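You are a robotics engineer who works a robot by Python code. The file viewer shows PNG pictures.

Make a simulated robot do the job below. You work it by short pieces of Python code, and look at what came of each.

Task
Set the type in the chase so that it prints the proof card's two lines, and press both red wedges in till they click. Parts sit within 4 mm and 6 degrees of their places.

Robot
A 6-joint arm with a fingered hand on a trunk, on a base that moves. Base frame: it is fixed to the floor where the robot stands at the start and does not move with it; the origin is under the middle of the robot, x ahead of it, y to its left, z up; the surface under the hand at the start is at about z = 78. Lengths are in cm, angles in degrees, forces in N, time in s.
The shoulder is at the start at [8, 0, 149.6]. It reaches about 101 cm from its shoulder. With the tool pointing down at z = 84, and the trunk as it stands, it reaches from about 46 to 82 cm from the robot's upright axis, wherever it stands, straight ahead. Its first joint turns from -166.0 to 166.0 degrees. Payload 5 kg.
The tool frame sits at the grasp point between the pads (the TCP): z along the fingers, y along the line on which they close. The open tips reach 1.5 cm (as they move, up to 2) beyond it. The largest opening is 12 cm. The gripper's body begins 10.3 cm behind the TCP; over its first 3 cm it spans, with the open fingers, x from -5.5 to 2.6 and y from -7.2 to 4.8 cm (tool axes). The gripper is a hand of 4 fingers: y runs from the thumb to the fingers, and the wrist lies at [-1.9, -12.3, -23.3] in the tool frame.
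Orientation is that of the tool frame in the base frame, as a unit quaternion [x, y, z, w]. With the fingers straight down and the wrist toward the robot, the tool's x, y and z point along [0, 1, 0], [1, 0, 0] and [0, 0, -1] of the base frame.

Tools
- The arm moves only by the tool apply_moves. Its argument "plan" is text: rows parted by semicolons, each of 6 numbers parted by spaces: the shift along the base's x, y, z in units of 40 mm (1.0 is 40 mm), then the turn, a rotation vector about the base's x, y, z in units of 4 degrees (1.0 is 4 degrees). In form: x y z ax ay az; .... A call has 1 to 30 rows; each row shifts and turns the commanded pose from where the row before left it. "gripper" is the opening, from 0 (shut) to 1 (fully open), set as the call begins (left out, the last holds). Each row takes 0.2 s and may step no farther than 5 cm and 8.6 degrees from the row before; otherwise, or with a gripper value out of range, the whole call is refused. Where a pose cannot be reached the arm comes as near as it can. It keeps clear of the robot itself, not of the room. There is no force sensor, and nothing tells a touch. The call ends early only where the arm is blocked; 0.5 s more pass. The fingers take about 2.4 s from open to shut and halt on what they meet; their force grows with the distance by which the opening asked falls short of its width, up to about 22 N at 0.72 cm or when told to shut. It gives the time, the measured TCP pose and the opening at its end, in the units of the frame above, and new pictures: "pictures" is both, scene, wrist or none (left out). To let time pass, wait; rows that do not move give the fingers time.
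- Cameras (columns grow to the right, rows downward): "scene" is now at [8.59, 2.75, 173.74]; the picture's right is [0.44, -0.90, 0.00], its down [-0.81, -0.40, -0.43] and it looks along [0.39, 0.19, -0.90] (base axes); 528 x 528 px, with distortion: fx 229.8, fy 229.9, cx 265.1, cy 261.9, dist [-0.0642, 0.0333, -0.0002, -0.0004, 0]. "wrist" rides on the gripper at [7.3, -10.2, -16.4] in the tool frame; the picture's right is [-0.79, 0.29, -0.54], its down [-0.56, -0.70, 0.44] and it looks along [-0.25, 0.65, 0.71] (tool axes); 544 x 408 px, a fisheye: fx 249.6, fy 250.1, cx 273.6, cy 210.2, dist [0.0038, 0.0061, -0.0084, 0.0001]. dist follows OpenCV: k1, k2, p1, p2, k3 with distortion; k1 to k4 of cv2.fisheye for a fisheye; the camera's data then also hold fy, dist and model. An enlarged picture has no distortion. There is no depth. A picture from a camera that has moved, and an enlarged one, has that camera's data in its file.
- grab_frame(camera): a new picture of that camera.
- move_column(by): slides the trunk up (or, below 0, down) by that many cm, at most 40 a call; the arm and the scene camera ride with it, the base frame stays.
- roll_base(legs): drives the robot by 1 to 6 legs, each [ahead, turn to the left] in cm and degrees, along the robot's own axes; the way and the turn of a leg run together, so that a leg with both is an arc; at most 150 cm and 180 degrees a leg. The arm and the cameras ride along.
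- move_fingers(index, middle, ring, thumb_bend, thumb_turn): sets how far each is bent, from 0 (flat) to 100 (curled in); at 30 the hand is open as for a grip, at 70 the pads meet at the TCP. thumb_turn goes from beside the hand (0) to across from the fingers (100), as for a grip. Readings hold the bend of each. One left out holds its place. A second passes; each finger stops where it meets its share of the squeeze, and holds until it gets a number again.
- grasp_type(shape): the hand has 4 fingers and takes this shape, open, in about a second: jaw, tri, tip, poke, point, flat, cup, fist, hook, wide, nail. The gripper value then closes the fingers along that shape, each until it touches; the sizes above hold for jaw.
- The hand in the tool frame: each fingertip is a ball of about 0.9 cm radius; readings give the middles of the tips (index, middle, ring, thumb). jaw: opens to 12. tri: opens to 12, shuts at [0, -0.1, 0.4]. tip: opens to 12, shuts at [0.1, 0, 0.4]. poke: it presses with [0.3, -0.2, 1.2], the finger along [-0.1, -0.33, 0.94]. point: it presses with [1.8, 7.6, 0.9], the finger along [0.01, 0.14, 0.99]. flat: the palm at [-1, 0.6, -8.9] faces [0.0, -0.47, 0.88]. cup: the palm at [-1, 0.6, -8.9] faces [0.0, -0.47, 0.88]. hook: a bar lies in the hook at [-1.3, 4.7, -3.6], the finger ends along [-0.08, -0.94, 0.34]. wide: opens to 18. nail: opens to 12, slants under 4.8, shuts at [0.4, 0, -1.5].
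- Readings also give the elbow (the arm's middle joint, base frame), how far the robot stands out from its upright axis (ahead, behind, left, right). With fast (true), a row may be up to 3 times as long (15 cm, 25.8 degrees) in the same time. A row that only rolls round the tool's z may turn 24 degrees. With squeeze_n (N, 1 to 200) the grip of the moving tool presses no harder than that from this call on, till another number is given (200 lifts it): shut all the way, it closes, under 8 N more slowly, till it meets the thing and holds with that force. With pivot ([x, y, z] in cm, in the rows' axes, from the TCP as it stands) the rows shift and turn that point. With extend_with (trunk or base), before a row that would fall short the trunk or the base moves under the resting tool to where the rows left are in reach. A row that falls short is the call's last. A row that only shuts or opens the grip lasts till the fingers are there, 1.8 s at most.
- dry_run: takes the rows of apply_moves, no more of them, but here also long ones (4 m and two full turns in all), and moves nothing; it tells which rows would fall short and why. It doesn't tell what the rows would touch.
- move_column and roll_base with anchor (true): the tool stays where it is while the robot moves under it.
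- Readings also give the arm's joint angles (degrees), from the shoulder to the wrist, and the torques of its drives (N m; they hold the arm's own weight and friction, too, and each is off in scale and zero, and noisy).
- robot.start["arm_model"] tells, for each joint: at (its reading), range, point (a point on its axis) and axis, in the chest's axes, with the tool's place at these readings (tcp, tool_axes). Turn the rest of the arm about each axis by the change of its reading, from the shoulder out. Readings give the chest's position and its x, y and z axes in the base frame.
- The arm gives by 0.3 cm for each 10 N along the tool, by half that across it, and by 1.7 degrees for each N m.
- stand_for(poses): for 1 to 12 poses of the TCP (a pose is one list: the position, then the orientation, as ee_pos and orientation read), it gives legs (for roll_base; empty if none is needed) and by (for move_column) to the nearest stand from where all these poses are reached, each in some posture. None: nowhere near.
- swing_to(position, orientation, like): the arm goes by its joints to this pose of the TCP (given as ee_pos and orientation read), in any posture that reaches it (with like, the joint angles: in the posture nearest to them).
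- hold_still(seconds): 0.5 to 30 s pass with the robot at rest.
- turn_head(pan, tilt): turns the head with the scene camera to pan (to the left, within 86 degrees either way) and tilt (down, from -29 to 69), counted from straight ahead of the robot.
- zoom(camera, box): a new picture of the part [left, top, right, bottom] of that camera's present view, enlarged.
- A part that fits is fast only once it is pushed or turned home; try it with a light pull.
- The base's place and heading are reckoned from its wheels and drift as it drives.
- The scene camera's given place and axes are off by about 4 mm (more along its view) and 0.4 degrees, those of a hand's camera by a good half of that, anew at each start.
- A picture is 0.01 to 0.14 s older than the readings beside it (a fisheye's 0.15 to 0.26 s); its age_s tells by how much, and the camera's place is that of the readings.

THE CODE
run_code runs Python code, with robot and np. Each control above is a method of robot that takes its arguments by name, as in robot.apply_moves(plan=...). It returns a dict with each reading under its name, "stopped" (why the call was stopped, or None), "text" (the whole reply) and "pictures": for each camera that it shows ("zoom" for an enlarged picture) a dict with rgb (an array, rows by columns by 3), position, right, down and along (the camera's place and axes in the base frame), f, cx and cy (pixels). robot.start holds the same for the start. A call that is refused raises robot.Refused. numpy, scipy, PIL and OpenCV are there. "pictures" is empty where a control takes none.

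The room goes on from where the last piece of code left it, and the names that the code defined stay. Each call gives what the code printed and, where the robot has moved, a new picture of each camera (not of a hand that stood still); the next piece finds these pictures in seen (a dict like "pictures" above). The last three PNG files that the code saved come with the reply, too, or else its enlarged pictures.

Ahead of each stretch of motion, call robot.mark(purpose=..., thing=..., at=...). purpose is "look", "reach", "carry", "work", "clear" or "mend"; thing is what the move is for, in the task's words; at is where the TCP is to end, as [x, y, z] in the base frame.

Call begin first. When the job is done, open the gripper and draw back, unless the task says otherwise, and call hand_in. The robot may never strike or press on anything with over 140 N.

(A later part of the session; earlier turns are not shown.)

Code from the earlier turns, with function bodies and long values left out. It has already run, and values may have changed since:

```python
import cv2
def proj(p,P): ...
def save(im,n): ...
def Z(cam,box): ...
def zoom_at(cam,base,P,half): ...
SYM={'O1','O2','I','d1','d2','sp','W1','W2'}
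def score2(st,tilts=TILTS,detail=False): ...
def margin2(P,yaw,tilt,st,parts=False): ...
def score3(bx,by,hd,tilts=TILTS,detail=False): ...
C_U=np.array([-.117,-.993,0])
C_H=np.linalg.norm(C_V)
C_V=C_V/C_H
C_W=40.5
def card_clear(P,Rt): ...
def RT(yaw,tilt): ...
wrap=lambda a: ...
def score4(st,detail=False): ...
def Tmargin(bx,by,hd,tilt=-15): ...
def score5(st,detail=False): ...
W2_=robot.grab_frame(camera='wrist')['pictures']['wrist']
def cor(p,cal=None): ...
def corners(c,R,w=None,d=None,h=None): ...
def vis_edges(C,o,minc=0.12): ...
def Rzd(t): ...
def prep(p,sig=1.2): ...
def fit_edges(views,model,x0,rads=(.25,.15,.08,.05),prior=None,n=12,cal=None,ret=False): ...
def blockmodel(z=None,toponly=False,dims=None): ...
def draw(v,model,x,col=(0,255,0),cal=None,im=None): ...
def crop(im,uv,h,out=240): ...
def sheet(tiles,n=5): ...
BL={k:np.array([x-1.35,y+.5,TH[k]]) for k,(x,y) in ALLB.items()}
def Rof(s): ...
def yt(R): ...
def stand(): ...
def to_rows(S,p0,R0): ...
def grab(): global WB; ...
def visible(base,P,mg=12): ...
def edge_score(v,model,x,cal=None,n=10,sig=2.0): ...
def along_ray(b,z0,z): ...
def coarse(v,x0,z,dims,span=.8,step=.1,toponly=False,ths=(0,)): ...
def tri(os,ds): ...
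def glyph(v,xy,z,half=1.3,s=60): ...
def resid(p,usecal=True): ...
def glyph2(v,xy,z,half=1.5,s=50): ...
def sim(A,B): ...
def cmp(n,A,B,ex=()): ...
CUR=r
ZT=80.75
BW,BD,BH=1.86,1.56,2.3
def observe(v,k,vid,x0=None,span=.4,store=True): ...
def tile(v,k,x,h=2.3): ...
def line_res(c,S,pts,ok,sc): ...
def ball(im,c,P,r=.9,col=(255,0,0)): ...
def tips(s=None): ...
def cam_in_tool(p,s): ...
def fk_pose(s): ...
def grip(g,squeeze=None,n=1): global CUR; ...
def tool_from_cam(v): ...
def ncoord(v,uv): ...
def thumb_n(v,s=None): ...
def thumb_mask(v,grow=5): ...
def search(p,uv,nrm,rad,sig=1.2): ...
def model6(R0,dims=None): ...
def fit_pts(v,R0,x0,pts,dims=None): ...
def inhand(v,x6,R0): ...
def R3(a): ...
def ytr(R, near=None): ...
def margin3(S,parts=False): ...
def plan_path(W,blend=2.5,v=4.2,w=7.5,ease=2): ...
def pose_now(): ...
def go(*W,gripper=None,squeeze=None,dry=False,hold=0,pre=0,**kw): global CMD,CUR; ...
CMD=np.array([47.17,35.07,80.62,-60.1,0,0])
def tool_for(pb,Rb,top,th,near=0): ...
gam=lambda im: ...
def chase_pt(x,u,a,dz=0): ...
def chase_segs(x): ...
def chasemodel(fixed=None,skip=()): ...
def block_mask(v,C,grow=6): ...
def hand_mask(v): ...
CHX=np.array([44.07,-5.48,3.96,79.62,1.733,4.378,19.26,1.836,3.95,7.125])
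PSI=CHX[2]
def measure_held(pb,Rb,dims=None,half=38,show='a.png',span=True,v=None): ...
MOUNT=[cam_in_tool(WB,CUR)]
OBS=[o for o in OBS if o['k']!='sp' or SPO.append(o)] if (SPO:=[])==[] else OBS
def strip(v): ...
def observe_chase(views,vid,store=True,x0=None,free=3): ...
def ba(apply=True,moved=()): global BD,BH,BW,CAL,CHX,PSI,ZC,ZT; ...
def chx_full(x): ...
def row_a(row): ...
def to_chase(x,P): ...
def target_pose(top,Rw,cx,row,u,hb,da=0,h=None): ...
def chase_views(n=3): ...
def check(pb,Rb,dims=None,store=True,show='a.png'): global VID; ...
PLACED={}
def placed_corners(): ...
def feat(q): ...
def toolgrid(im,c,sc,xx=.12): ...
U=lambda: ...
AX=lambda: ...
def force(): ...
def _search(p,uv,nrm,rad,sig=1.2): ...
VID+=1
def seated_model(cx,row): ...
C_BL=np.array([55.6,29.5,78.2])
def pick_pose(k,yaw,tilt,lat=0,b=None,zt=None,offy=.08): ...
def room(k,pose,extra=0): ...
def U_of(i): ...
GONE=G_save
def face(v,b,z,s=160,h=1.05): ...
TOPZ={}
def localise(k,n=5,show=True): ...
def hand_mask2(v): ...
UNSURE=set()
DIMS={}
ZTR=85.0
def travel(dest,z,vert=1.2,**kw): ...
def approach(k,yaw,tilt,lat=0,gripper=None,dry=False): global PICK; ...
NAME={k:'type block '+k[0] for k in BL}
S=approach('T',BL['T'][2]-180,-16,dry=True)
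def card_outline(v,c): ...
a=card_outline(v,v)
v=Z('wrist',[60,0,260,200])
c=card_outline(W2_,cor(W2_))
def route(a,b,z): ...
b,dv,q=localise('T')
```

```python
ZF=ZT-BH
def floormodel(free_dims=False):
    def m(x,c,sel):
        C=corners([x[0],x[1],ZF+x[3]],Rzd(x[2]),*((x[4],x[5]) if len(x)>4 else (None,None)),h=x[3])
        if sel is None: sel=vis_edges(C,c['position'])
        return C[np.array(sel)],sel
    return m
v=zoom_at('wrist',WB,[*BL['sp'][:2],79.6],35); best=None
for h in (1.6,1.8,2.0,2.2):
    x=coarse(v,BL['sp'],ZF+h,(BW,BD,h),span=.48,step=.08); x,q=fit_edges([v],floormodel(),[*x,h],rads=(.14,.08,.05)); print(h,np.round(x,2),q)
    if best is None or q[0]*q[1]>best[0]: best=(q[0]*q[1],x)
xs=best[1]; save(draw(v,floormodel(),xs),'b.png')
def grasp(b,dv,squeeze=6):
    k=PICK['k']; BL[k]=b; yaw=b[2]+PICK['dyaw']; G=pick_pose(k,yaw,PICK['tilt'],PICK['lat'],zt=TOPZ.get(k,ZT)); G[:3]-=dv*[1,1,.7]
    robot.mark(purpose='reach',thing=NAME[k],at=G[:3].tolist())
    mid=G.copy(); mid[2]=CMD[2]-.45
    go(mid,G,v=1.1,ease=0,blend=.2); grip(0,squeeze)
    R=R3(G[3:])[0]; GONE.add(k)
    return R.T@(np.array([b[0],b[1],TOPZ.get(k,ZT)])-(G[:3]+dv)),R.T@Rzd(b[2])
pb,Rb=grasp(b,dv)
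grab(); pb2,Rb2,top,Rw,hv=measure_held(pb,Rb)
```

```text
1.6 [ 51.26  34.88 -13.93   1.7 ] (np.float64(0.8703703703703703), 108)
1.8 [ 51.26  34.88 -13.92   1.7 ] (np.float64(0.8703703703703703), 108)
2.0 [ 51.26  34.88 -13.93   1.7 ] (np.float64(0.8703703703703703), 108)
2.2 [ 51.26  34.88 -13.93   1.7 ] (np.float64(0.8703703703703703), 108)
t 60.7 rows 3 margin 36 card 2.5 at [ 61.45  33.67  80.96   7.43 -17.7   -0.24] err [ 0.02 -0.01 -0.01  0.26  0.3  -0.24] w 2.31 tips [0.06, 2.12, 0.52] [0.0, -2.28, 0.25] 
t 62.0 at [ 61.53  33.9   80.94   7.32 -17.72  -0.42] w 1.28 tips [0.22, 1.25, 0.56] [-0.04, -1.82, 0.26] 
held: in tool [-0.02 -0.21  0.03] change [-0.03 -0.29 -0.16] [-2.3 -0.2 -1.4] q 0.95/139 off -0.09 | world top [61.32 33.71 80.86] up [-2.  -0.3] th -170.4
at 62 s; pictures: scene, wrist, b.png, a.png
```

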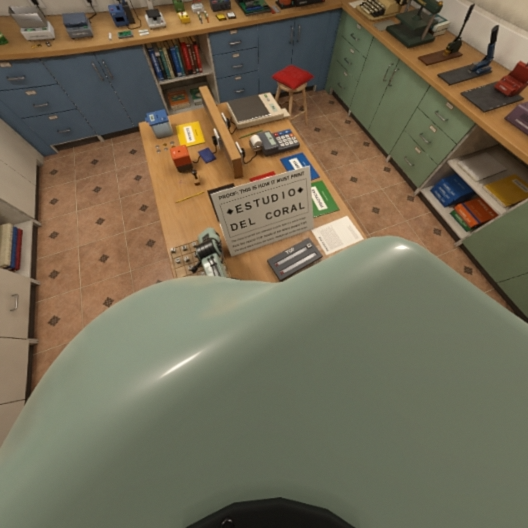

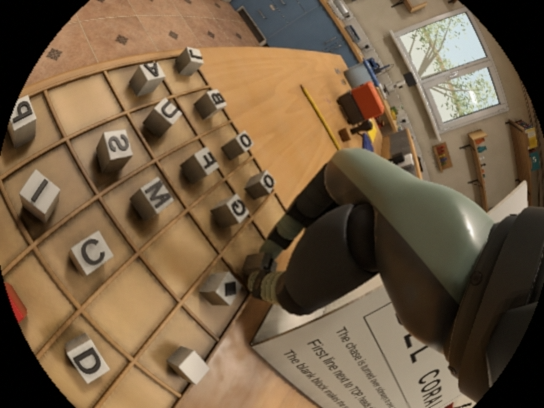

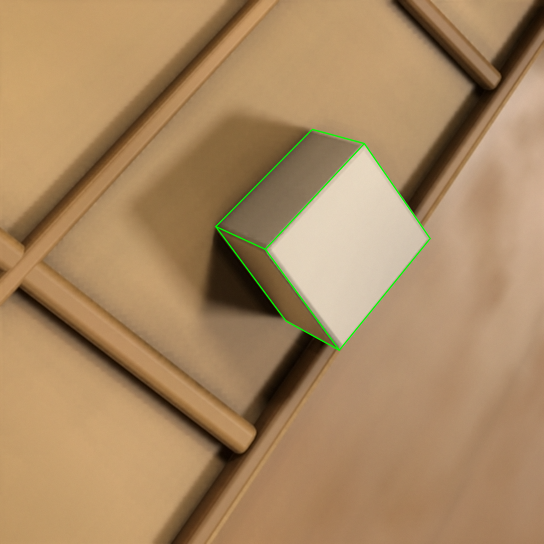

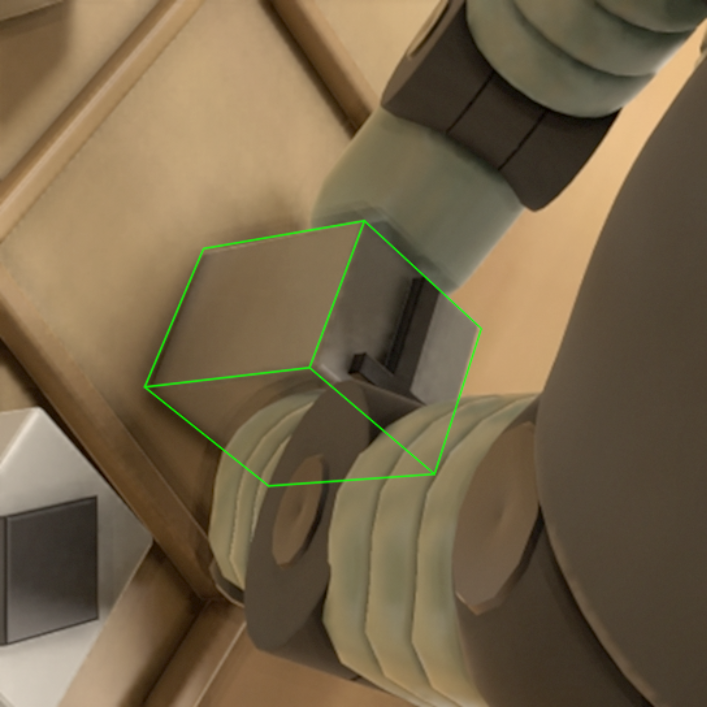

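```python
BL['sp']=xs[:3].copy(); TOPZ['sp']=ZF+xs[3]; DIMS['sp']=(BW,BD,xs[3])
TN=np.array([47.0,35.9,277.]); H=tool_for(pb2,Rb2,[*TN[:2],ZT+.8],TN[2],near=97); print(np.round(H,1))
up=CMD+[0,0,4,0,0,0]; m1=np.r_[53,37,85,45,-18,0]; ab=H.copy(); ab[2]=85
S=go(up,m1,ab,H,blend=[(1.,2),(4,4),(1.5,1)],dry=True); print(np.round(S,1))
```

```text
[ 47.   36.1  81.7  95.5 -17.8   1.8]
rows 15 margin 19 card 2.5 every row is in reach
[[ 61.4  33.7  82.4   7.2 -18.    0. ]
 [ 60.8  33.9  84.8   9.9 -18.    0. ]
 [ 59.2  34.6  85.   17.3 -18.    0. ]
 [ 57.5  35.2  85.   24.7 -18.    0. ]
 [ 55.9  35.8  85.   32.1 -18.    0. ]
 [ 54.5  36.3  85.   39.5 -18.    0.1]
 [ 53.2  36.5  85.   47.  -18.    0.2]
 [ 52.1  36.6  85.   54.4 -18.    0.4]
 [ 51.   36.6  85.   61.8 -17.9   0.6]
 [ 50.1  36.6  85.   69.2 -17.9   0.9]
 [ 49.2  36.4  85.   76.6 -17.9   1.1]
 [ 48.3  36.3  85.   84.  -17.8   1.4]
 [ 47.4  36.2  84.8  91.5 -17.8   1.6]
 [ 47.   36.1  83.1  95.5 -17.8   1.8]
 [ 47.   36.1  81.7  95.5 -17.8   1.8]]
at 62 s; pictures: scene, wrist
```

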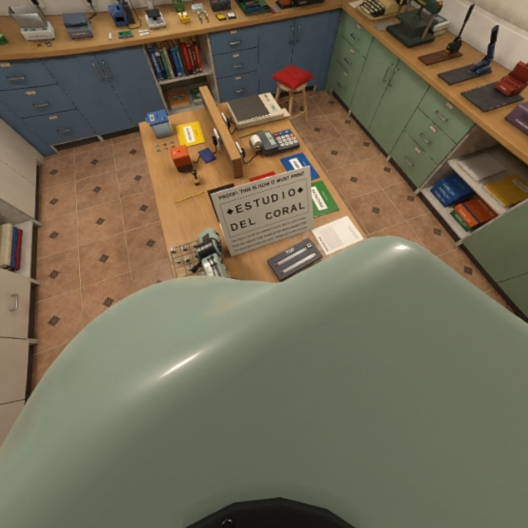

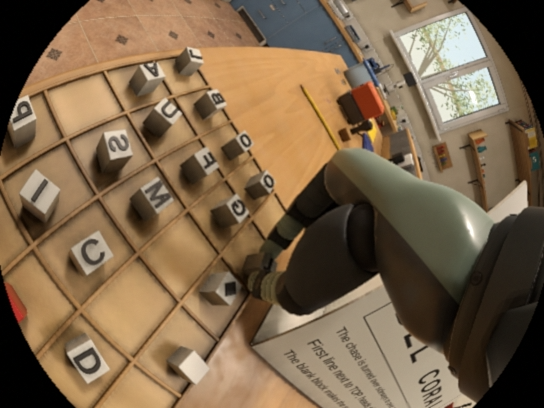

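```python
TN=np.array([46.4,35.6,277.]); H=tool_for(pb2,Rb2,[*TN[:2],ZT+.8],TN[2],near=97); ab=H.copy(); ab[2]=85
print(room('T',H-[0,0,.8,0,0,0]))
robot.mark(purpose='carry',thing='type block T (quarter turn for a new grip)',at=H[:3].tolist())
r=go(up,m1,ab,H,blend=[(1.,2),(4,4),(1.5,1)],hold=2)
grab(); pb2,Rb2,top,Rw,hv=measure_held(pb2,Rb2)
def view_off(n=5):
    P,R=tool_from_cam(WB); vs=[]
    cand=[j for j in BL if j not in GONE and j[0]!='W' and j!='sp' and j not in UNSURE and visible(WB,[*BL[j][:2],80],30)]
    cand.sort(key=lambda j:np.linalg.norm(proj(WB,np.array([*BL[j][:2],80.]))-[235,235]))
    for j in cand:
        v=zoom_at('wrist',WB,[*BL[j][:2],80],35); v['_mask']=hand_mask2(v)|hand_mask(v); uv=np.round(proj(cor(v),np.array([*BL[j][:2],ZT]))).astype(int)
        if not(0<=uv[0]<544 and 0<=uv[1]<544) or v['_mask'][uv[1],uv[0]]: continue
        v['blk']=j; vs.append(v)
        if len(vs)>=n: break
    def m(x,c,sel):
        b=BL[c['blk']]; q=P+Rzd(x[3])@(np.array([b[0],b[1],ZT])-P)+x[:3]; C=corners(q,Rzd(b[2]+x[3]))
        if sel is None: sel=vis_edges(C,c['position'])
        return C[np.array(sel)],sel
    off,q=fit_edges(vs,m,np.zeros(4),rads=(.22,.14,.08,.05),prior=lambda x:np.array([x[2]*.15,x[3]*.1])); print('view off',np.round(off,2),q,[v['blk'] for v in vs]); return off,vs
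off,vs=view_off(7)
```

```text
(np.float64(0.76), 'D1')
t 65.7 rows 17 margin 19 card 2.5 at [ 46.48  35.88  81.61  95.7  -17.66   1.58] err [ 0.12  0.07 -0.06  0.22  0.12 -0.2 ] w 1.28 tips [0.22, 1.25, 0.56] [-0.04, -1.82, 0.26] 
held: in tool [ 0.01 -0.28 -0.05] change [ 0.03 -0.07 -0.08] [-0.6 -1.8 -1.2] q 0.94/138 off -0.02 | world top [46.42 35.6  81.76] up [-1.7 -0.7] th -81.4
view off [-0.11  0.05  0.04 -0.22] (np.float64(0.7197149643705463), 421) ['D2', 'I', 'R', 'P', 'E1', 'L2', 'L1']
at 66 s; pictures: scene, wrist, a.png
```

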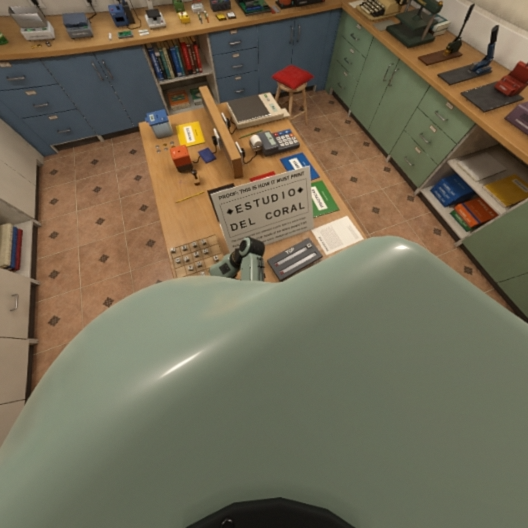

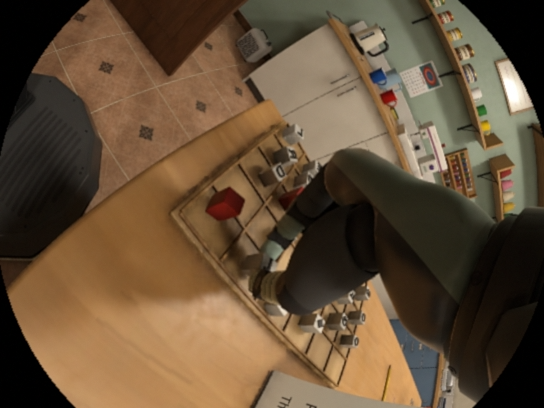

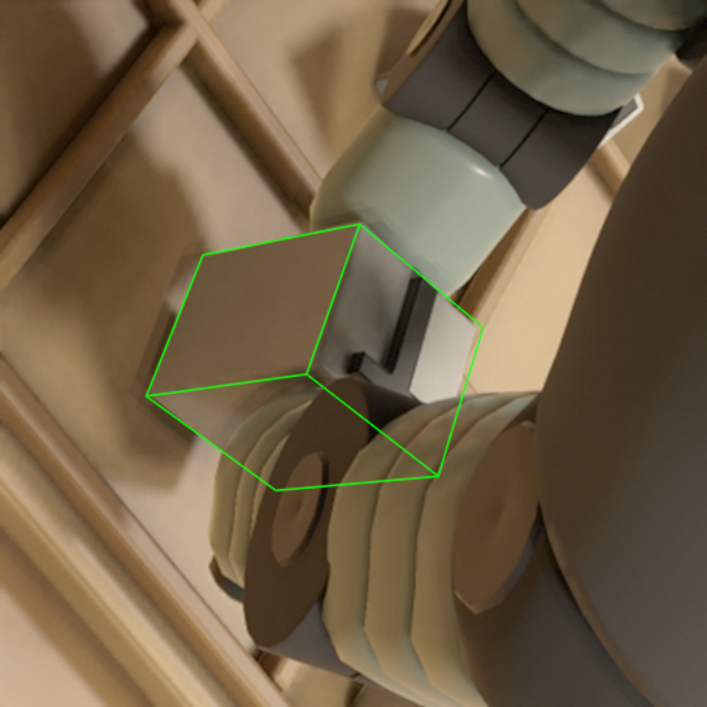

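```python
for v in vs:
    x,q=observe(v,v['blk'],VID,span=.24); print(v['blk'],np.round(x-BL[v['blk']],2),np.round(q,2),end='; ')
for k in ('O2','G','F','O1','M'):
    if visible(WB,[*BL[k][:2],80],20):
        v=zoom_at('wrist',WB,[*BL[k][:2],80],30); v['_mask']=hand_mask2(v)|hand_mask(v); x,q=observe(v,k,VID,span=.24); print(k,np.round(x-BL[k],2),np.round(q,2),end='; ')
VID+=1
vw=zoom_at('wrist',WB,[*BL['W2'][:2],80],30); best=None
for h in (2.2,2.5,2.8):
    x=coarse(vw,BL['W2']+[off[0],off[1],0],ZF+h,(BW,BD,h),span=.4,step=.08); x,q=fit_edges([vw],floormodel(),[*x,h,BW,BD],rads=(.14,.08,.05)); print(h,np.round(x,2),q)
    if best is None or q[0]*q[1]>best[0]: best=(q[0]*q[1],x)
save(np.hstack([gam(vw['rgb']),gam(draw(vw,floormodel(),best[1]))]),'b.png'); xw=best[1]
dR=Rzd(np.degrees(np.arctan2(Rw[1,0],Rw[0,0])))@Rw.T; Pv,Rv=tool_from_cam(WB)
newP=np.r_[top[:2],ZT+off[2]-.02]+dR@(Pv-top); D=np.r_[CMD[:3]+newP-Pv,ytr(dR@R3(CMD[3:])[0],CMD[3])]
robot.mark(purpose='carry',thing='type block T (quarter turn for a new grip)',at=D[:3].tolist())
go(D,v=.45,w=2,ease=0)
robot.mark(purpose='clear',thing='type block T',at=(D[:3]+[0,0,4]).tolist())
grip(.19)
BL['T']=np.r_[top[:2]-off[:2],np.degrees(np.arctan2(Rw[1,0],Rw[0,0]))]; GONE.discard('T'); UNSURE.add('T')
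for o in OBS:
    if o['k']=='T': o['k']='T_old'
r=approach('E1',BL['E1'][2],-6,lat=-.33)
b,dv,q=localise('E1')
```

```text
D2 [-0.02  0.13 -2.47] [ 0.9 84. ]; numpy/_core/fromnumeric.py:3860: RuntimeWarning: Mean of empty slice.
  return _methods._mean(a, axis=axis, dtype=dtype,
numpy/_core/_methods.py:144: RuntimeWarning: invalid value encountered in scalar divide
  ret = ret.dtype.type(ret / rcount)
I [-0.16  0.24  0.  ] [nan  0.]; R [-0.04  0.1  -0.2 ] [ 0.89 99.  ]; P [0.18 0.4  3.17] [ 0.83 24.  ]; E1 [-0.    0.25  1.42] [ 0.69 65.  ]; L2 [-0.02  0.15 -0.86] [  0.82 107.  ]; L1 [-0.26 -0.25  1.89] [ 0.48 42.  ]; O2 [0.08 0.24 0.49] [ 0.75 63.  ]; G [-0.08  0.08  0.  ] [nan  0.]; F [0.   0.08 0.  ] [nan  0.]; O1 [0.02 0.12 1.41] [ 0.81 37.  ]; M [-0.16 -0.24  0.  ] [nan  0.]; 2.2 [ 40.78  37.6  -75.38   1.99   1.81   1.6 ] (np.float64(0.873015873015873), 63)
2.5 [ 40.78  37.55 -74.17   2.75   1.87   1.49] (np.float64(0.8076923076923077), 104)
2.8 [ 40.78  37.58 -75.38   2.78   1.82   1.57] (np.float64(0.8878504672897196), 107)
t 66.5 rows 2 margin 21 card 9.0 at [ 46.35  35.85  80.82  95.77 -16.12   2.32] err [-0.01  0.04  0.03  0.13 -0.07  0.  ] w 1.07 tips [0.25, 1.32, 0.45] [-0.04, -1.82, 0.26] 
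t 68.2 at [ 46.47  35.88  80.79  95.87 -16.12   2.22] w 2.29 tips [0.1, 1.94, 0.54] [-0.03, -2.09, 0.27] 
t 70.3 rows 10 margin 16 card 9.3 at [ 48.17  53.67  83.15 108.91  -5.69   0.02] err [-0.09  0.08 -0.02  0.11  0.31  0.02] w 2.33 tips [0.14, 2.15, 0.54] [-0.03, -2.09, 0.27] 
view off [-0.18  0.08 -0.1  -0.02] q 0.81/501 ['L2', 'E1', 'R', 'E2', 'D2'] | E1 [ 47.85  53.51 109.66] moved [ 0.   -0.02  0.87] q 0.91/92 | tool-cmd [-0.06 -0.1   0.02] 0.2
at 70 s; pictures: scene, wrist, b.png, p.png
```

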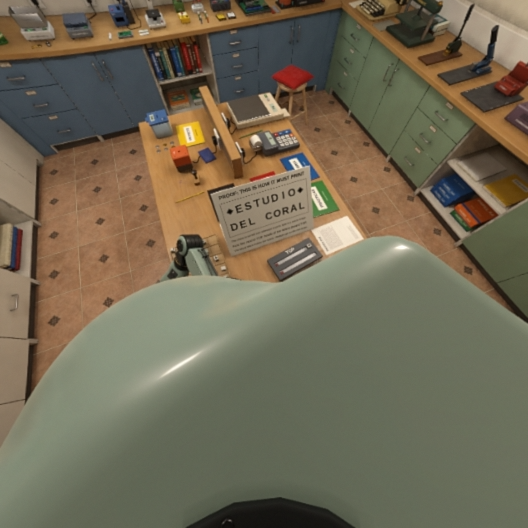

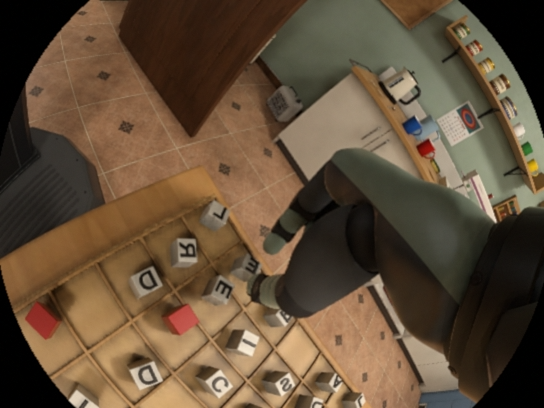

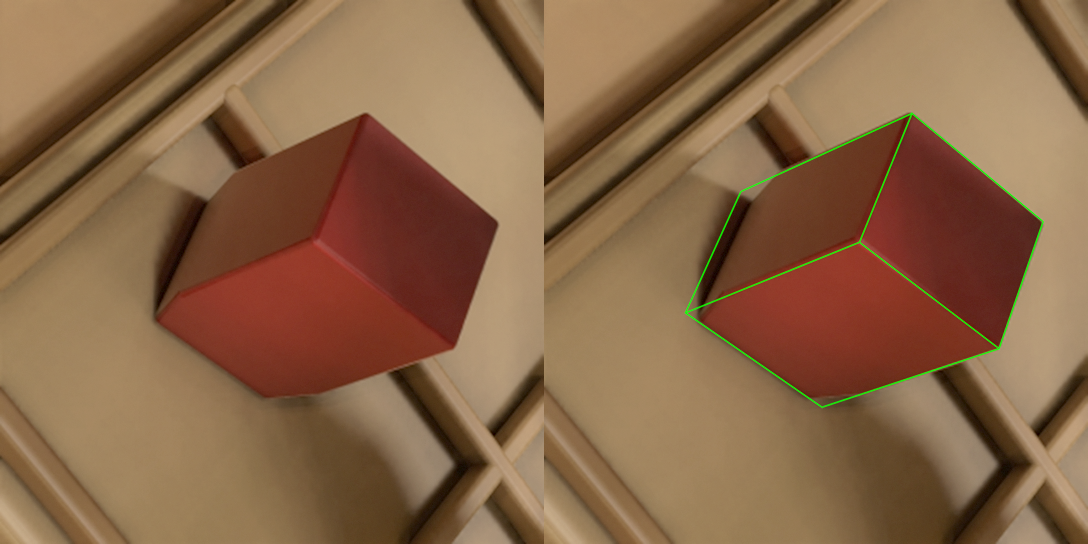

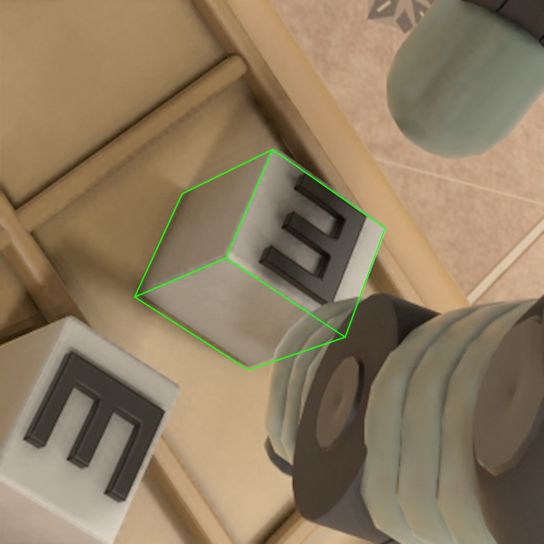

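```python
import warnings; warnings.filterwarnings('ignore')
for k in ('L2','E1','R','E2','D2','I','C','D1','S'):
    if visible(WB,[*BL[k][:2],80],20):
        v=zoom_at('wrist',WB,[*BL[k][:2],80],35); v['_mask']=hand_mask2(v); x,q=observe(v,k,VID,span=.24); print(k,np.round(x-BL[k],2),np.round(q,2),end='; ')
VID+=1
OBS[:]=[o for o in OBS if o['ok'].sum()>=70 or o['vid']==0 and o['ok'].sum()>=45]
for o in OBS:
    if o['k']=='S': o['k']='S_old'; o['x']=o['x']-[0,0,180]; o['sel']=[tuple(sorted(((a+2)%4+4*(a//4),(b+2)%4+4*(b//4)))) for a,b in o['sel']]
print(); ba(); ZF=ZT-BH; TOPZ['sp']=ZF+1.7
b,dv,q=localise('E1')
def grasp(b,dv,squeeze=6,gd=0):
    k=PICK['k']; BL[k]=b; yaw=b[2]+PICK['dyaw']; ti,tt=CUR['fingertips'][0],CUR['fingertips'][3]
    G=pick_pose(k,yaw,PICK['tilt'],PICK['lat'],zt=TOPZ.get(k,ZT)+gd,offy=(ti[1]+tt[1])/2); G[:3]-=dv*[1,1,.7]
    robot.mark(purpose='reach',thing=NAME[k],at=G[:3].tolist())
    mid=G.copy(); mid[2]=CMD[2]-.45
    go(mid,G,v=1.1,ease=0,blend=.2); grip(0,squeeze)
    R=R3(G[3:])[0]; GONE.add(k); UNSURE.discard(k); ti2,tt2=CUR['fingertips'][0],CUR['fingertips'][3]
    return R.T@(np.array([b[0],b[1],TOPZ.get(k,ZT)])-(G[:3]+dv))+[0,(ti2[1]+tt2[1]-ti[1]-tt[1])/2,0],R.T@Rzd(b[2])
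pb,Rb=grasp(b,dv)
grab(); pb2,Rb2,top,Rw,hv=measure_held(pb,Rb)
```

```text
L2 [-0.19  0.08  0.01] [  0.83 106.  ]; E1 [-0.23  0.06  0.18] [ 0.77 90.  ]; R [-0.19  0.02 -0.4 ] [  0.93 108.  ]; E2 [-0.21  0.04 -1.06] [  0.77 108.  ]; D2 [-0.17  0.06 -1.16] [ 0.95 84.  ]; I [-0.24  0.04  0.44] [  0.75 105.  ]; C [-0.25  0.07  0.58] [  0.65 108.  ]; D1 [-0.22  0.09  0.62] [ 0.83 83.  ]; S [-0.28  0.03 -0.46] [  0.76 108.  ]; 
cal [ 0.034 -0.109 -0.208  0.164 -0.012 -0.186] sd [0.05 0.04 0.06 0.06 0.06 0.06] ZT 80.88+-0.08 dims [1.869 1.571 2.204] views 8
chase [44.081 -5.452  4.168 79.926  1.748  4.389 19.267  1.833  3.949  7.146] sd [0.05 0.04 0.07 0.08] view noise rms [0.036 0.044 0.028 0.062 0.031 0.033]
view off [-0.08  0.01 -0.09 -0.02] q 0.82/500 ['L2', 'E1', 'R', 'E2', 'D2'] | E1 [ 47.76  53.53 109.6 ] moved [ 0.01 -0.03  1.1 ] q 0.93/92 | tool-cmd [-0.16 -0.03 -0.  ] 0.2
t 71.2 rows 2 margin 21 card 15.6 at [ 48.38  53.69  81.04 109.49  -5.6   -0.09] err [ 0.06  0.02 -0.01 -0.11  0.4  -0.09] w 2.33 tips [0.14, 2.15, 0.54] [-0.03, -2.09, 0.27] 
t 72.5 at [ 48.37  53.69  81.01 109.49  -5.6   -0.09] w 1.26 tips [0.23, 1.41, 0.53] [0.08, -1.68, 0.24] 
held: in tool [ 0.56 -0.18 -0.03] change [ 0.14 -0.04 -0.15] [-2.4 -1.2 -2.6] q 0.98/147 off -0.01 | world top [47.71 53.31 80.89] up [ 0.1 -2.4] th 112.3
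at 72 s; pictures: scene, wrist, p.png, a.png
```

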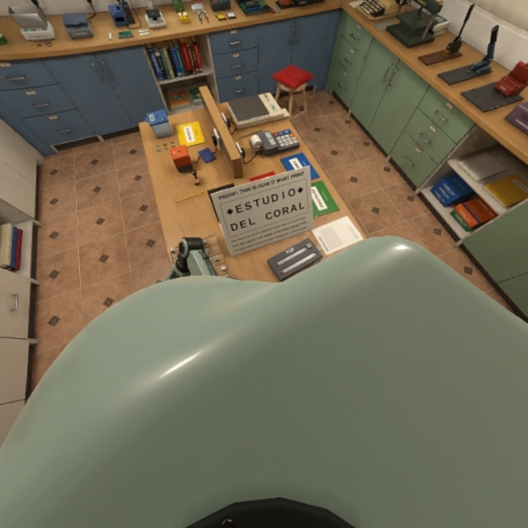

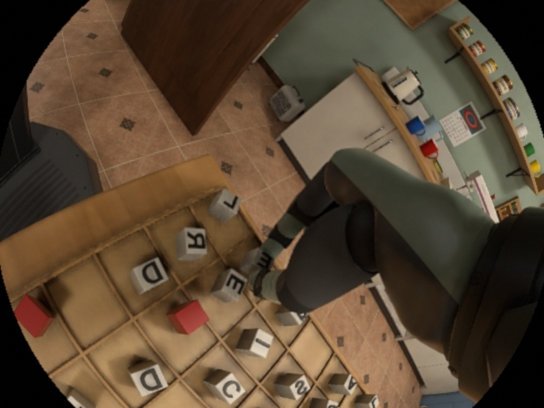

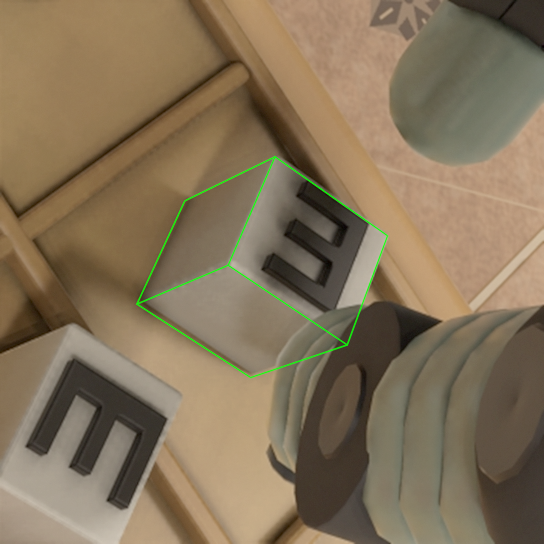

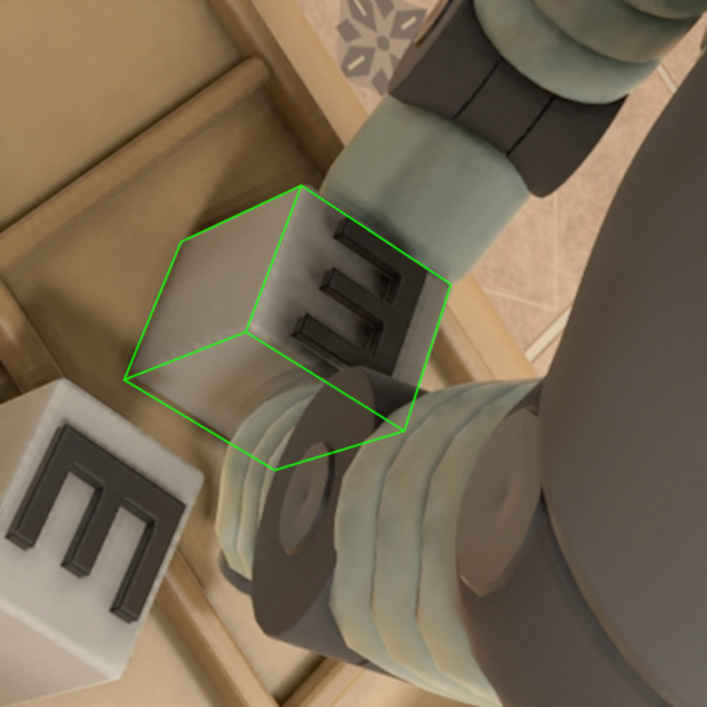

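```python
ZCARRY=85.3
def carry(k,row,u,pb,Rb,near=0,hb=.8,dry=False):
    h=DIMS.get(k,(0,0,BH))[2]; best=None
    for fl in ((0,180) if k in SYM else (0,)):
        H=tool_for(pb,Rb,chase_pt(CHX,u,row_a(row),hb+h),PSI+fl,near)
        if best is None or abs(H[3]-near)<abs(best[3]-near): best=H
    H=best; assert abs(H[3]-near)<25,H
    if not dry: robot.mark(purpose='carry',thing=NAME[k],at=H[:3].tolist())
    return travel(H,ZCARRY+max(0,h-BH),hold=2,dry=dry,w=7.9)
def tip_gap(pose_delta_R,Pnew,cx):
    g=[]
    for i,rr in ((0,.97),(3,1.25)): g.append((Pnew+pose_delta_R@np.array(CUR['fingertips'][i]))[2]-rr-cx[3])
    return min(g)
def insert(k,row,u_in,u_end,top,Rw,cx,deep=.6,purpose='carry'):
    h=DIMS.get(k,(0,0,BH))[2]; Pv,Rv=tool_from_cam(WB)
    T=target_pose(top,Rw,cx,row,u_in,-deep,h=h); g=tip_gap(R3(T[3:])[0]@R3(CMD[3:])[0].T@Rv,Pv+T[:3]-CMD[:3],cx)
    d=deep-max(0,.14-g); print('depth %.2f tip gap %.2f'%(d,g+deep-d))
    W=[target_pose(top,Rw,cx,row,u_in,.4,h=h),target_pose(top,Rw,cx,row,u_in,-d,h=h)]
    if abs(u_end-u_in)>.01: W.append(target_pose(top,Rw,cx,row,u_end,-d,h=h))
    robot.mark(purpose=purpose,thing=NAME[k],at=W[-1][:3].tolist())
    go(*W,v=.45 if abs(u_end-u_in)<1 else .55,w=2.5,ease=0,blend=[(.12,.12),(.2,.15)][:len(W)-1],hold=2); print('force',force())
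r=carry('E1',0,U_of(1)+.45,pb2,Rb2)
pb2,Rb2,top,Rw,cx=check(pb2,Rb2,store=False)
```

```text
t 76.4 rows 19 margin 17 card 5.9 at [43.98 -2.53 82.87  1.7  -4.76  1.94] err [-0.05  0.1  -0.07  0.13  0.13 -0.26] w 1.27 tips [0.23, 1.41, 0.53] [0.08, -1.68, 0.24] 
held: in tool [ 0.57 -0.12  0.05] change [0.01 0.06 0.07] [ 1.9 -3.6  0.2] q 0.95/146 off 0.04 | world top [44.18 -1.95 82.76] up [1.6 3.6] th 4.0
chase [ 0.14 -0.02  0.17  0.02] q 1.00/361 foot (u,a,z) [[4.31, 0.94, 0.54], [2.45, 0.94, 0.65], [2.46, -0.63, 0.7], [4.32, -0.63, 0.59]]
at 76 s; pictures: scene, wrist, a.png
```

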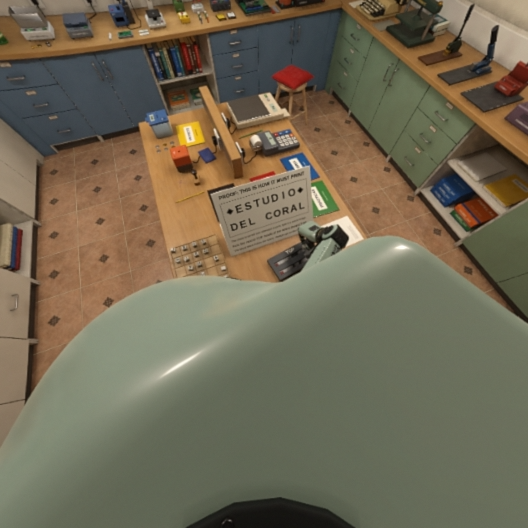

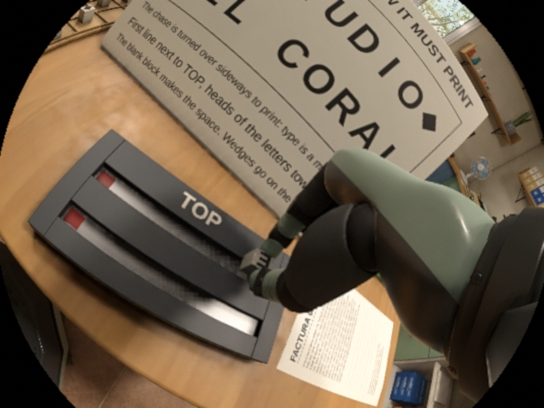

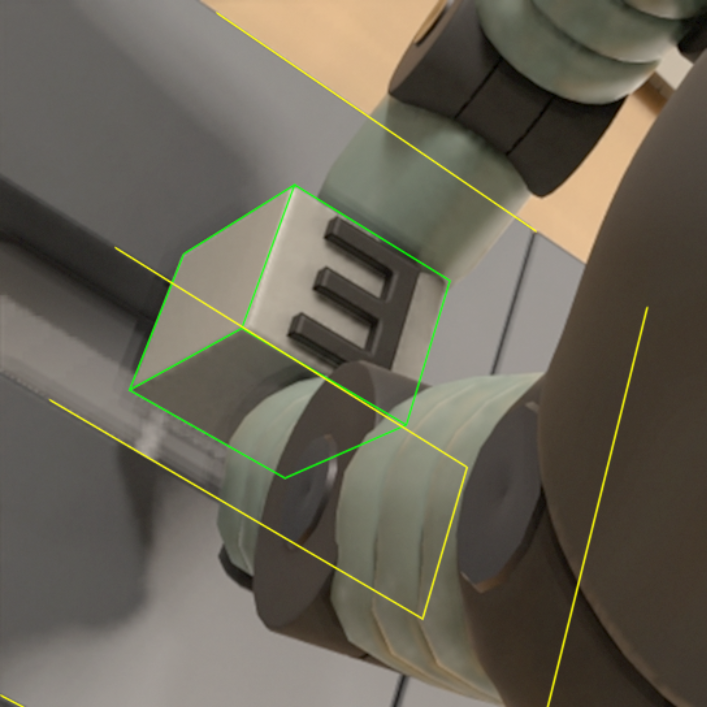

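```python
insert('E1',0,U_of(1)+.22,U_of(1),top,Rw,cx)
pb2,Rb2,top,Rw,cx=check(pb2,Rb2,store=False)
```

```text
depth 0.60 tip gap 0.15
t 77.9 rows 7 margin 30 card 5.4 at [44.09 -3.15 81.63  1.63 -1.37  0.42] err [ 0.24  0.08 -0.06 -0.11 -0.05 -0.09] w 1.26 tips [0.23, 1.41, 0.53] [0.08, -1.68, 0.24] 
force [-0.6 -4.4]
held: in tool [ 0.57 -0.12  0.06] change [ 0.   -0.    0.01] [ 1.  -0.1  0.1] q 0.94/142 off 0.03 | world top [43.77 -2.57 81.56] up [1.2 0.1] th 4.0
chase [-0.13 -0.06  0.02  0.02] q 0.98/306 foot (u,a,z) [[3.88, 0.78, -0.6], [2.01, 0.77, -0.6], [2.02, -0.8, -0.57], [3.88, -0.79, -0.57]]
at 78 s; pictures: scene, wrist, a.png
```

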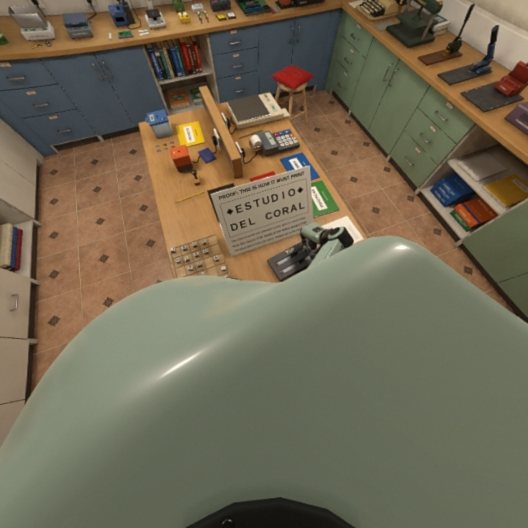

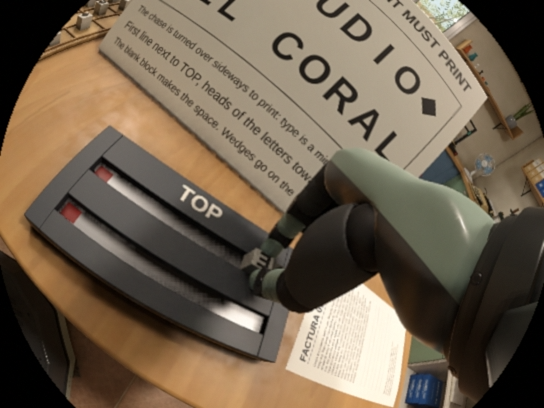

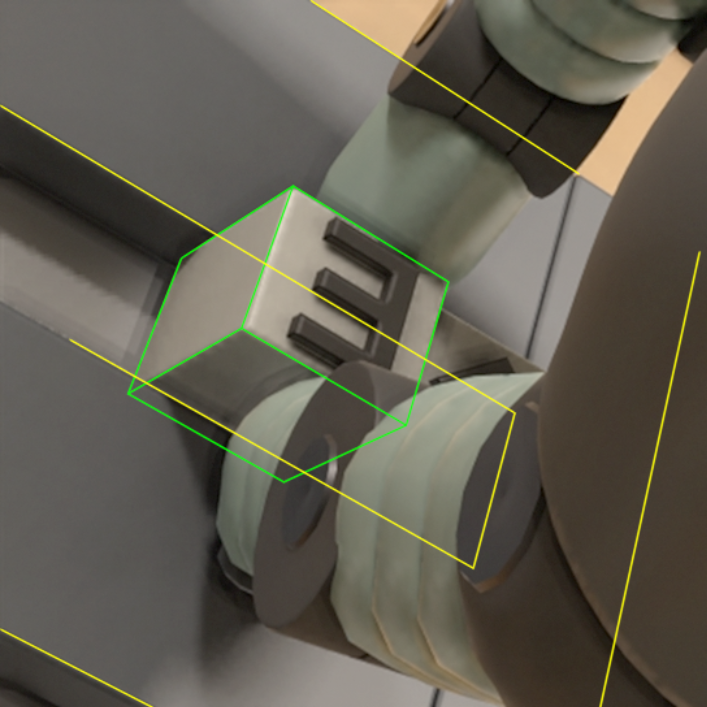

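```python
for yaw in (BL['S'][2]-90,):
    for tilt in (0,-10,10):
        print(yaw,tilt,[(l,room('S',pick_pose('S',yaw,tilt,l,offy=0),.15)) for l in (0,-.25,.25)],margin3(pick_pose('S',yaw,tilt)),card_clear(pick_pose('S',yaw,tilt)[None,:3],R3([yaw,tilt,0])))
```

```text
68.47836447228934 0 [(0, (np.float64(-0.52), 'M')), (-0.25, (np.float64(-0.6), 'M')), (0.25, (np.float64(-0.37), 'M'))] [37.84642185] [9.71533437]
68.47836447228934 -10 [(0, (np.float64(-0.4), 'M')), (-0.25, (np.float64(-0.54), 'M')), (0.25, (np.float64(-0.22), 'M'))] [45.91645425] [12.41448747]
68.47836447228934 10 [(0, (np.float64(-0.62), 'M')), (-0.25, (np.float64(-0.64), 'M')), (0.25, (np.float64(-0.52), 'M'))] [24.24016257] [5.83055693]
at 78 s; pictures: none, as the robot has not moved
```

```python
def release(k,row,u,g):
    robot.mark(purpose='clear',thing=NAME[k],at=(CMD[:3]+[0,0,3]).tolist()); grip(g); PLACED[k]=(row,u)
p=pick_pose('S',68.5,-15,.32,offy=-.15); print(room('S',p,-.05))
release('E1',0,2.95,.21)
r=approach('S',BL['S'][2]-90,-15,lat=.32)
b,dv,q=localise('S')
```

```text
(np.float64(-0.02), 'M')
t 79.6 at [44.1  -3.13 81.63  1.63 -1.37  0.42] w 2.47 tips [0.09, 2.22, 0.5] [-0.01, -2.3, 0.43] 
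t 83.5 rows 18 margin 29 card 6.1 at [ 57.45  47.8   83.21  68.39 -14.99   0.06] err [-0.   -0.04  0.01 -0.09  0.01  0.06] w 2.47 tips [0.09, 2.22, 0.5] [-0.01, -2.3, 0.43] 
view off [-0.1   0.14 -0.04  0.14] q 0.70/356 ['S', 'P', 'I', 'A', 'M'] | S [ 57.76  47.83 159.19] moved [-0.03  0.04  0.71] q 0.72/93 | tool-cmd [-0.1  -0.08 -0.04] -0.1
at 83 s; pictures: scene, wrist, p.png
```

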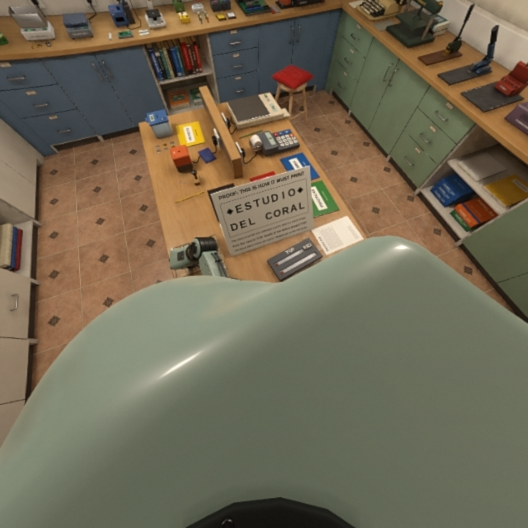

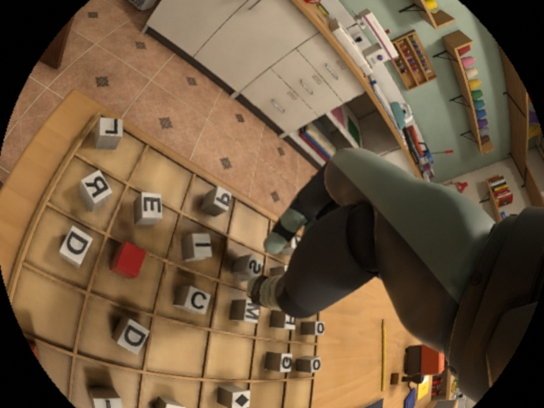

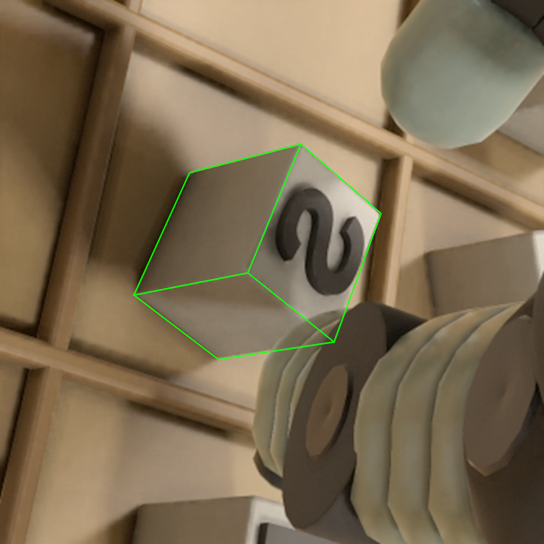

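```python
def grasp(b,dv,squeeze=6,gd=0,shift=0):
    k=PICK['k']; BL[k]=b; yaw=b[2]+PICK['dyaw']; ti,tt=CUR['fingertips'][0],CUR['fingertips'][3]
    G=pick_pose(k,yaw,PICK['tilt'],PICK['lat'],zt=TOPZ.get(k,ZT)+gd,offy=(ti[1]+tt[1])/2+shift); G[:3]-=dv*[1,1,.7]
    robot.mark(purpose='reach',thing=NAME[k],at=G[:3].tolist())
    mid=G.copy(); mid[2]=CMD[2]-.45
    go(mid,G,v=1.0,ease=0,blend=.2); grip(0,squeeze)
    R=R3(G[3:])[0]; GONE.add(k); UNSURE.discard(k); ti2,tt2=CUR['fingertips'][0],CUR['fingertips'][3]
    pb=R.T@(np.array([b[0],b[1],TOPZ.get(k,ZT)])-(G[:3]+dv)); pb[1]=(ti2[1]+tt2[1])/2
    return pb,R.T@Rzd(b[2])
pb,Rb=grasp(b,dv,shift=-.15)
grab(); pb2,Rb2,top,Rw,hv=measure_held(pb,Rb)
v=zoom_at('wrist',WB,[*BL['M'][:2],80],45); save(draw(v,blockmodel(ZT),BL['M']),'b.png')
```

```text
t 84.5 rows 3 margin 48 card 14.0 at [ 57.78  48.28  81.01  69.31 -15.19   0.03] err [ 0.17  0.07 -0.07  0.12 -0.19  0.03] w 2.47 tips [0.09, 2.22, 0.5] [-0.01, -2.3, 0.43] 
t 85.8 at [ 57.74  48.29  80.98  69.31 -15.19   0.03] w 1.53 tips [0.16, 1.62, 0.52] [-0.1, -1.69, 0.26] 
held: in tool [-0.15 -0.    0.07] change [ 0.13  0.03 -0.17] [ 1.  -1.1 -0. ] q 0.93/136 off -0.03 | world top [57.67 48.13 81.01] up [-0.8  1.3] th 159.1
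at 86 s; pictures: scene, wrist, a.png, b.png
```

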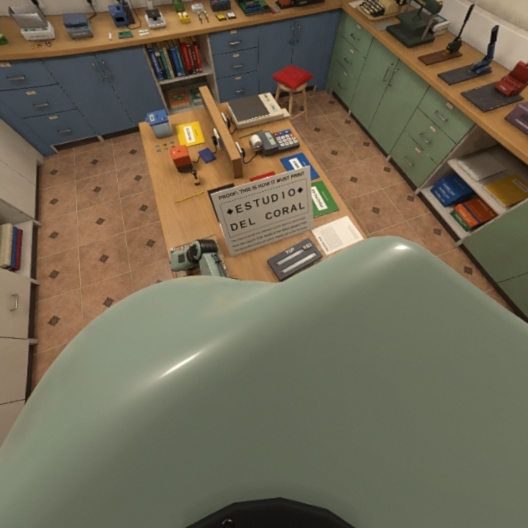

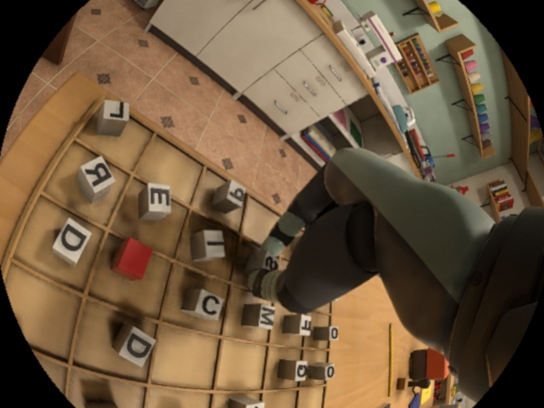

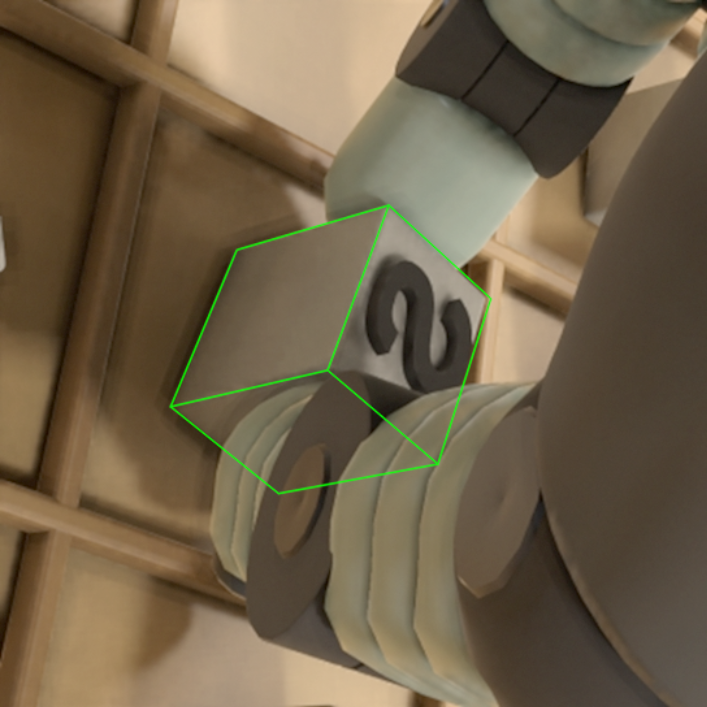

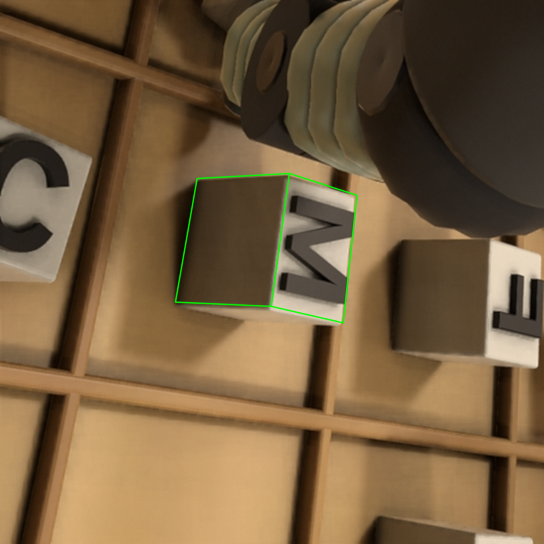

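```python
uS=2.95+4.75
S=carry('S',0,uS,pb2,Rb2,near=-86,dry=True)
r=carry('S',0,uS,pb2,Rb2,near=-86)
def chase_views(n=5):
    P,R=tool_from_cam(WB); u=to_chase(CHX,P)[0]; vs=[]; c=[]
    for uu in np.arange(0,19.5,3.2):
        for a in (2.2,-2.2,-6):
            Pq=chase_pt(CHX,uu,a)
            if not visible(WB,Pq,40): continue
            uv=proj(WB,Pq); 
            if uv[0]>245 and uv[1]>150 and (uv[1]-408)*1.0<(uv[0]-245)*.55-95: continue  # behind the hand
            c.append((np.linalg.norm(Pq-P),uv,Pq))
    c.sort(key=lambda t:t[0]); used=[]
    for d,uv,Pq in c:
        if all(np.abs(uv-w).max()>60 for w in used):
            v=zoom_at('wrist',WB,Pq,52); v['_mask']=hand_mask(v)|hand_mask2(v); vs.append(v); used.append(uv)
        if len(vs)>=n: break
    return vs
pb2,Rb2,top,Rw,cx=check(pb2,Rb2,store=False)
```

```text
rows 25 margin 9 card 6.7 every row is in reach
t 91.1 rows 25 margin 9 card 6.7 at [ 43.69   2.39  82.91 -85.6  -13.71  -0.86] err [ 0.01  0.15 -0.05  0.27  0.15  0.14] w 1.71 tips [0.16, 1.62, 0.52] [0.1, -1.7, 0.27] 
held: in tool [-0.11 -0.01  0.02] change [ 0.04 -0.01 -0.05] [ 5.9  5.6 -0.4] q 0.90/128 off 0.02 | world top [43.54  2.26 82.92] up [-5.1 -6.3] th 3.1
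chase [ 0.32  0.8  -0.13  0.65] q 0.83/107 foot (u,a,z) [[8.09, 0.64, 0.34], [6.24, 0.62, 0.14], [6.26, -0.94, -0.01], [8.12, -0.93, 0.19]]
at 91 s; pictures: scene, wrist, a.png
```

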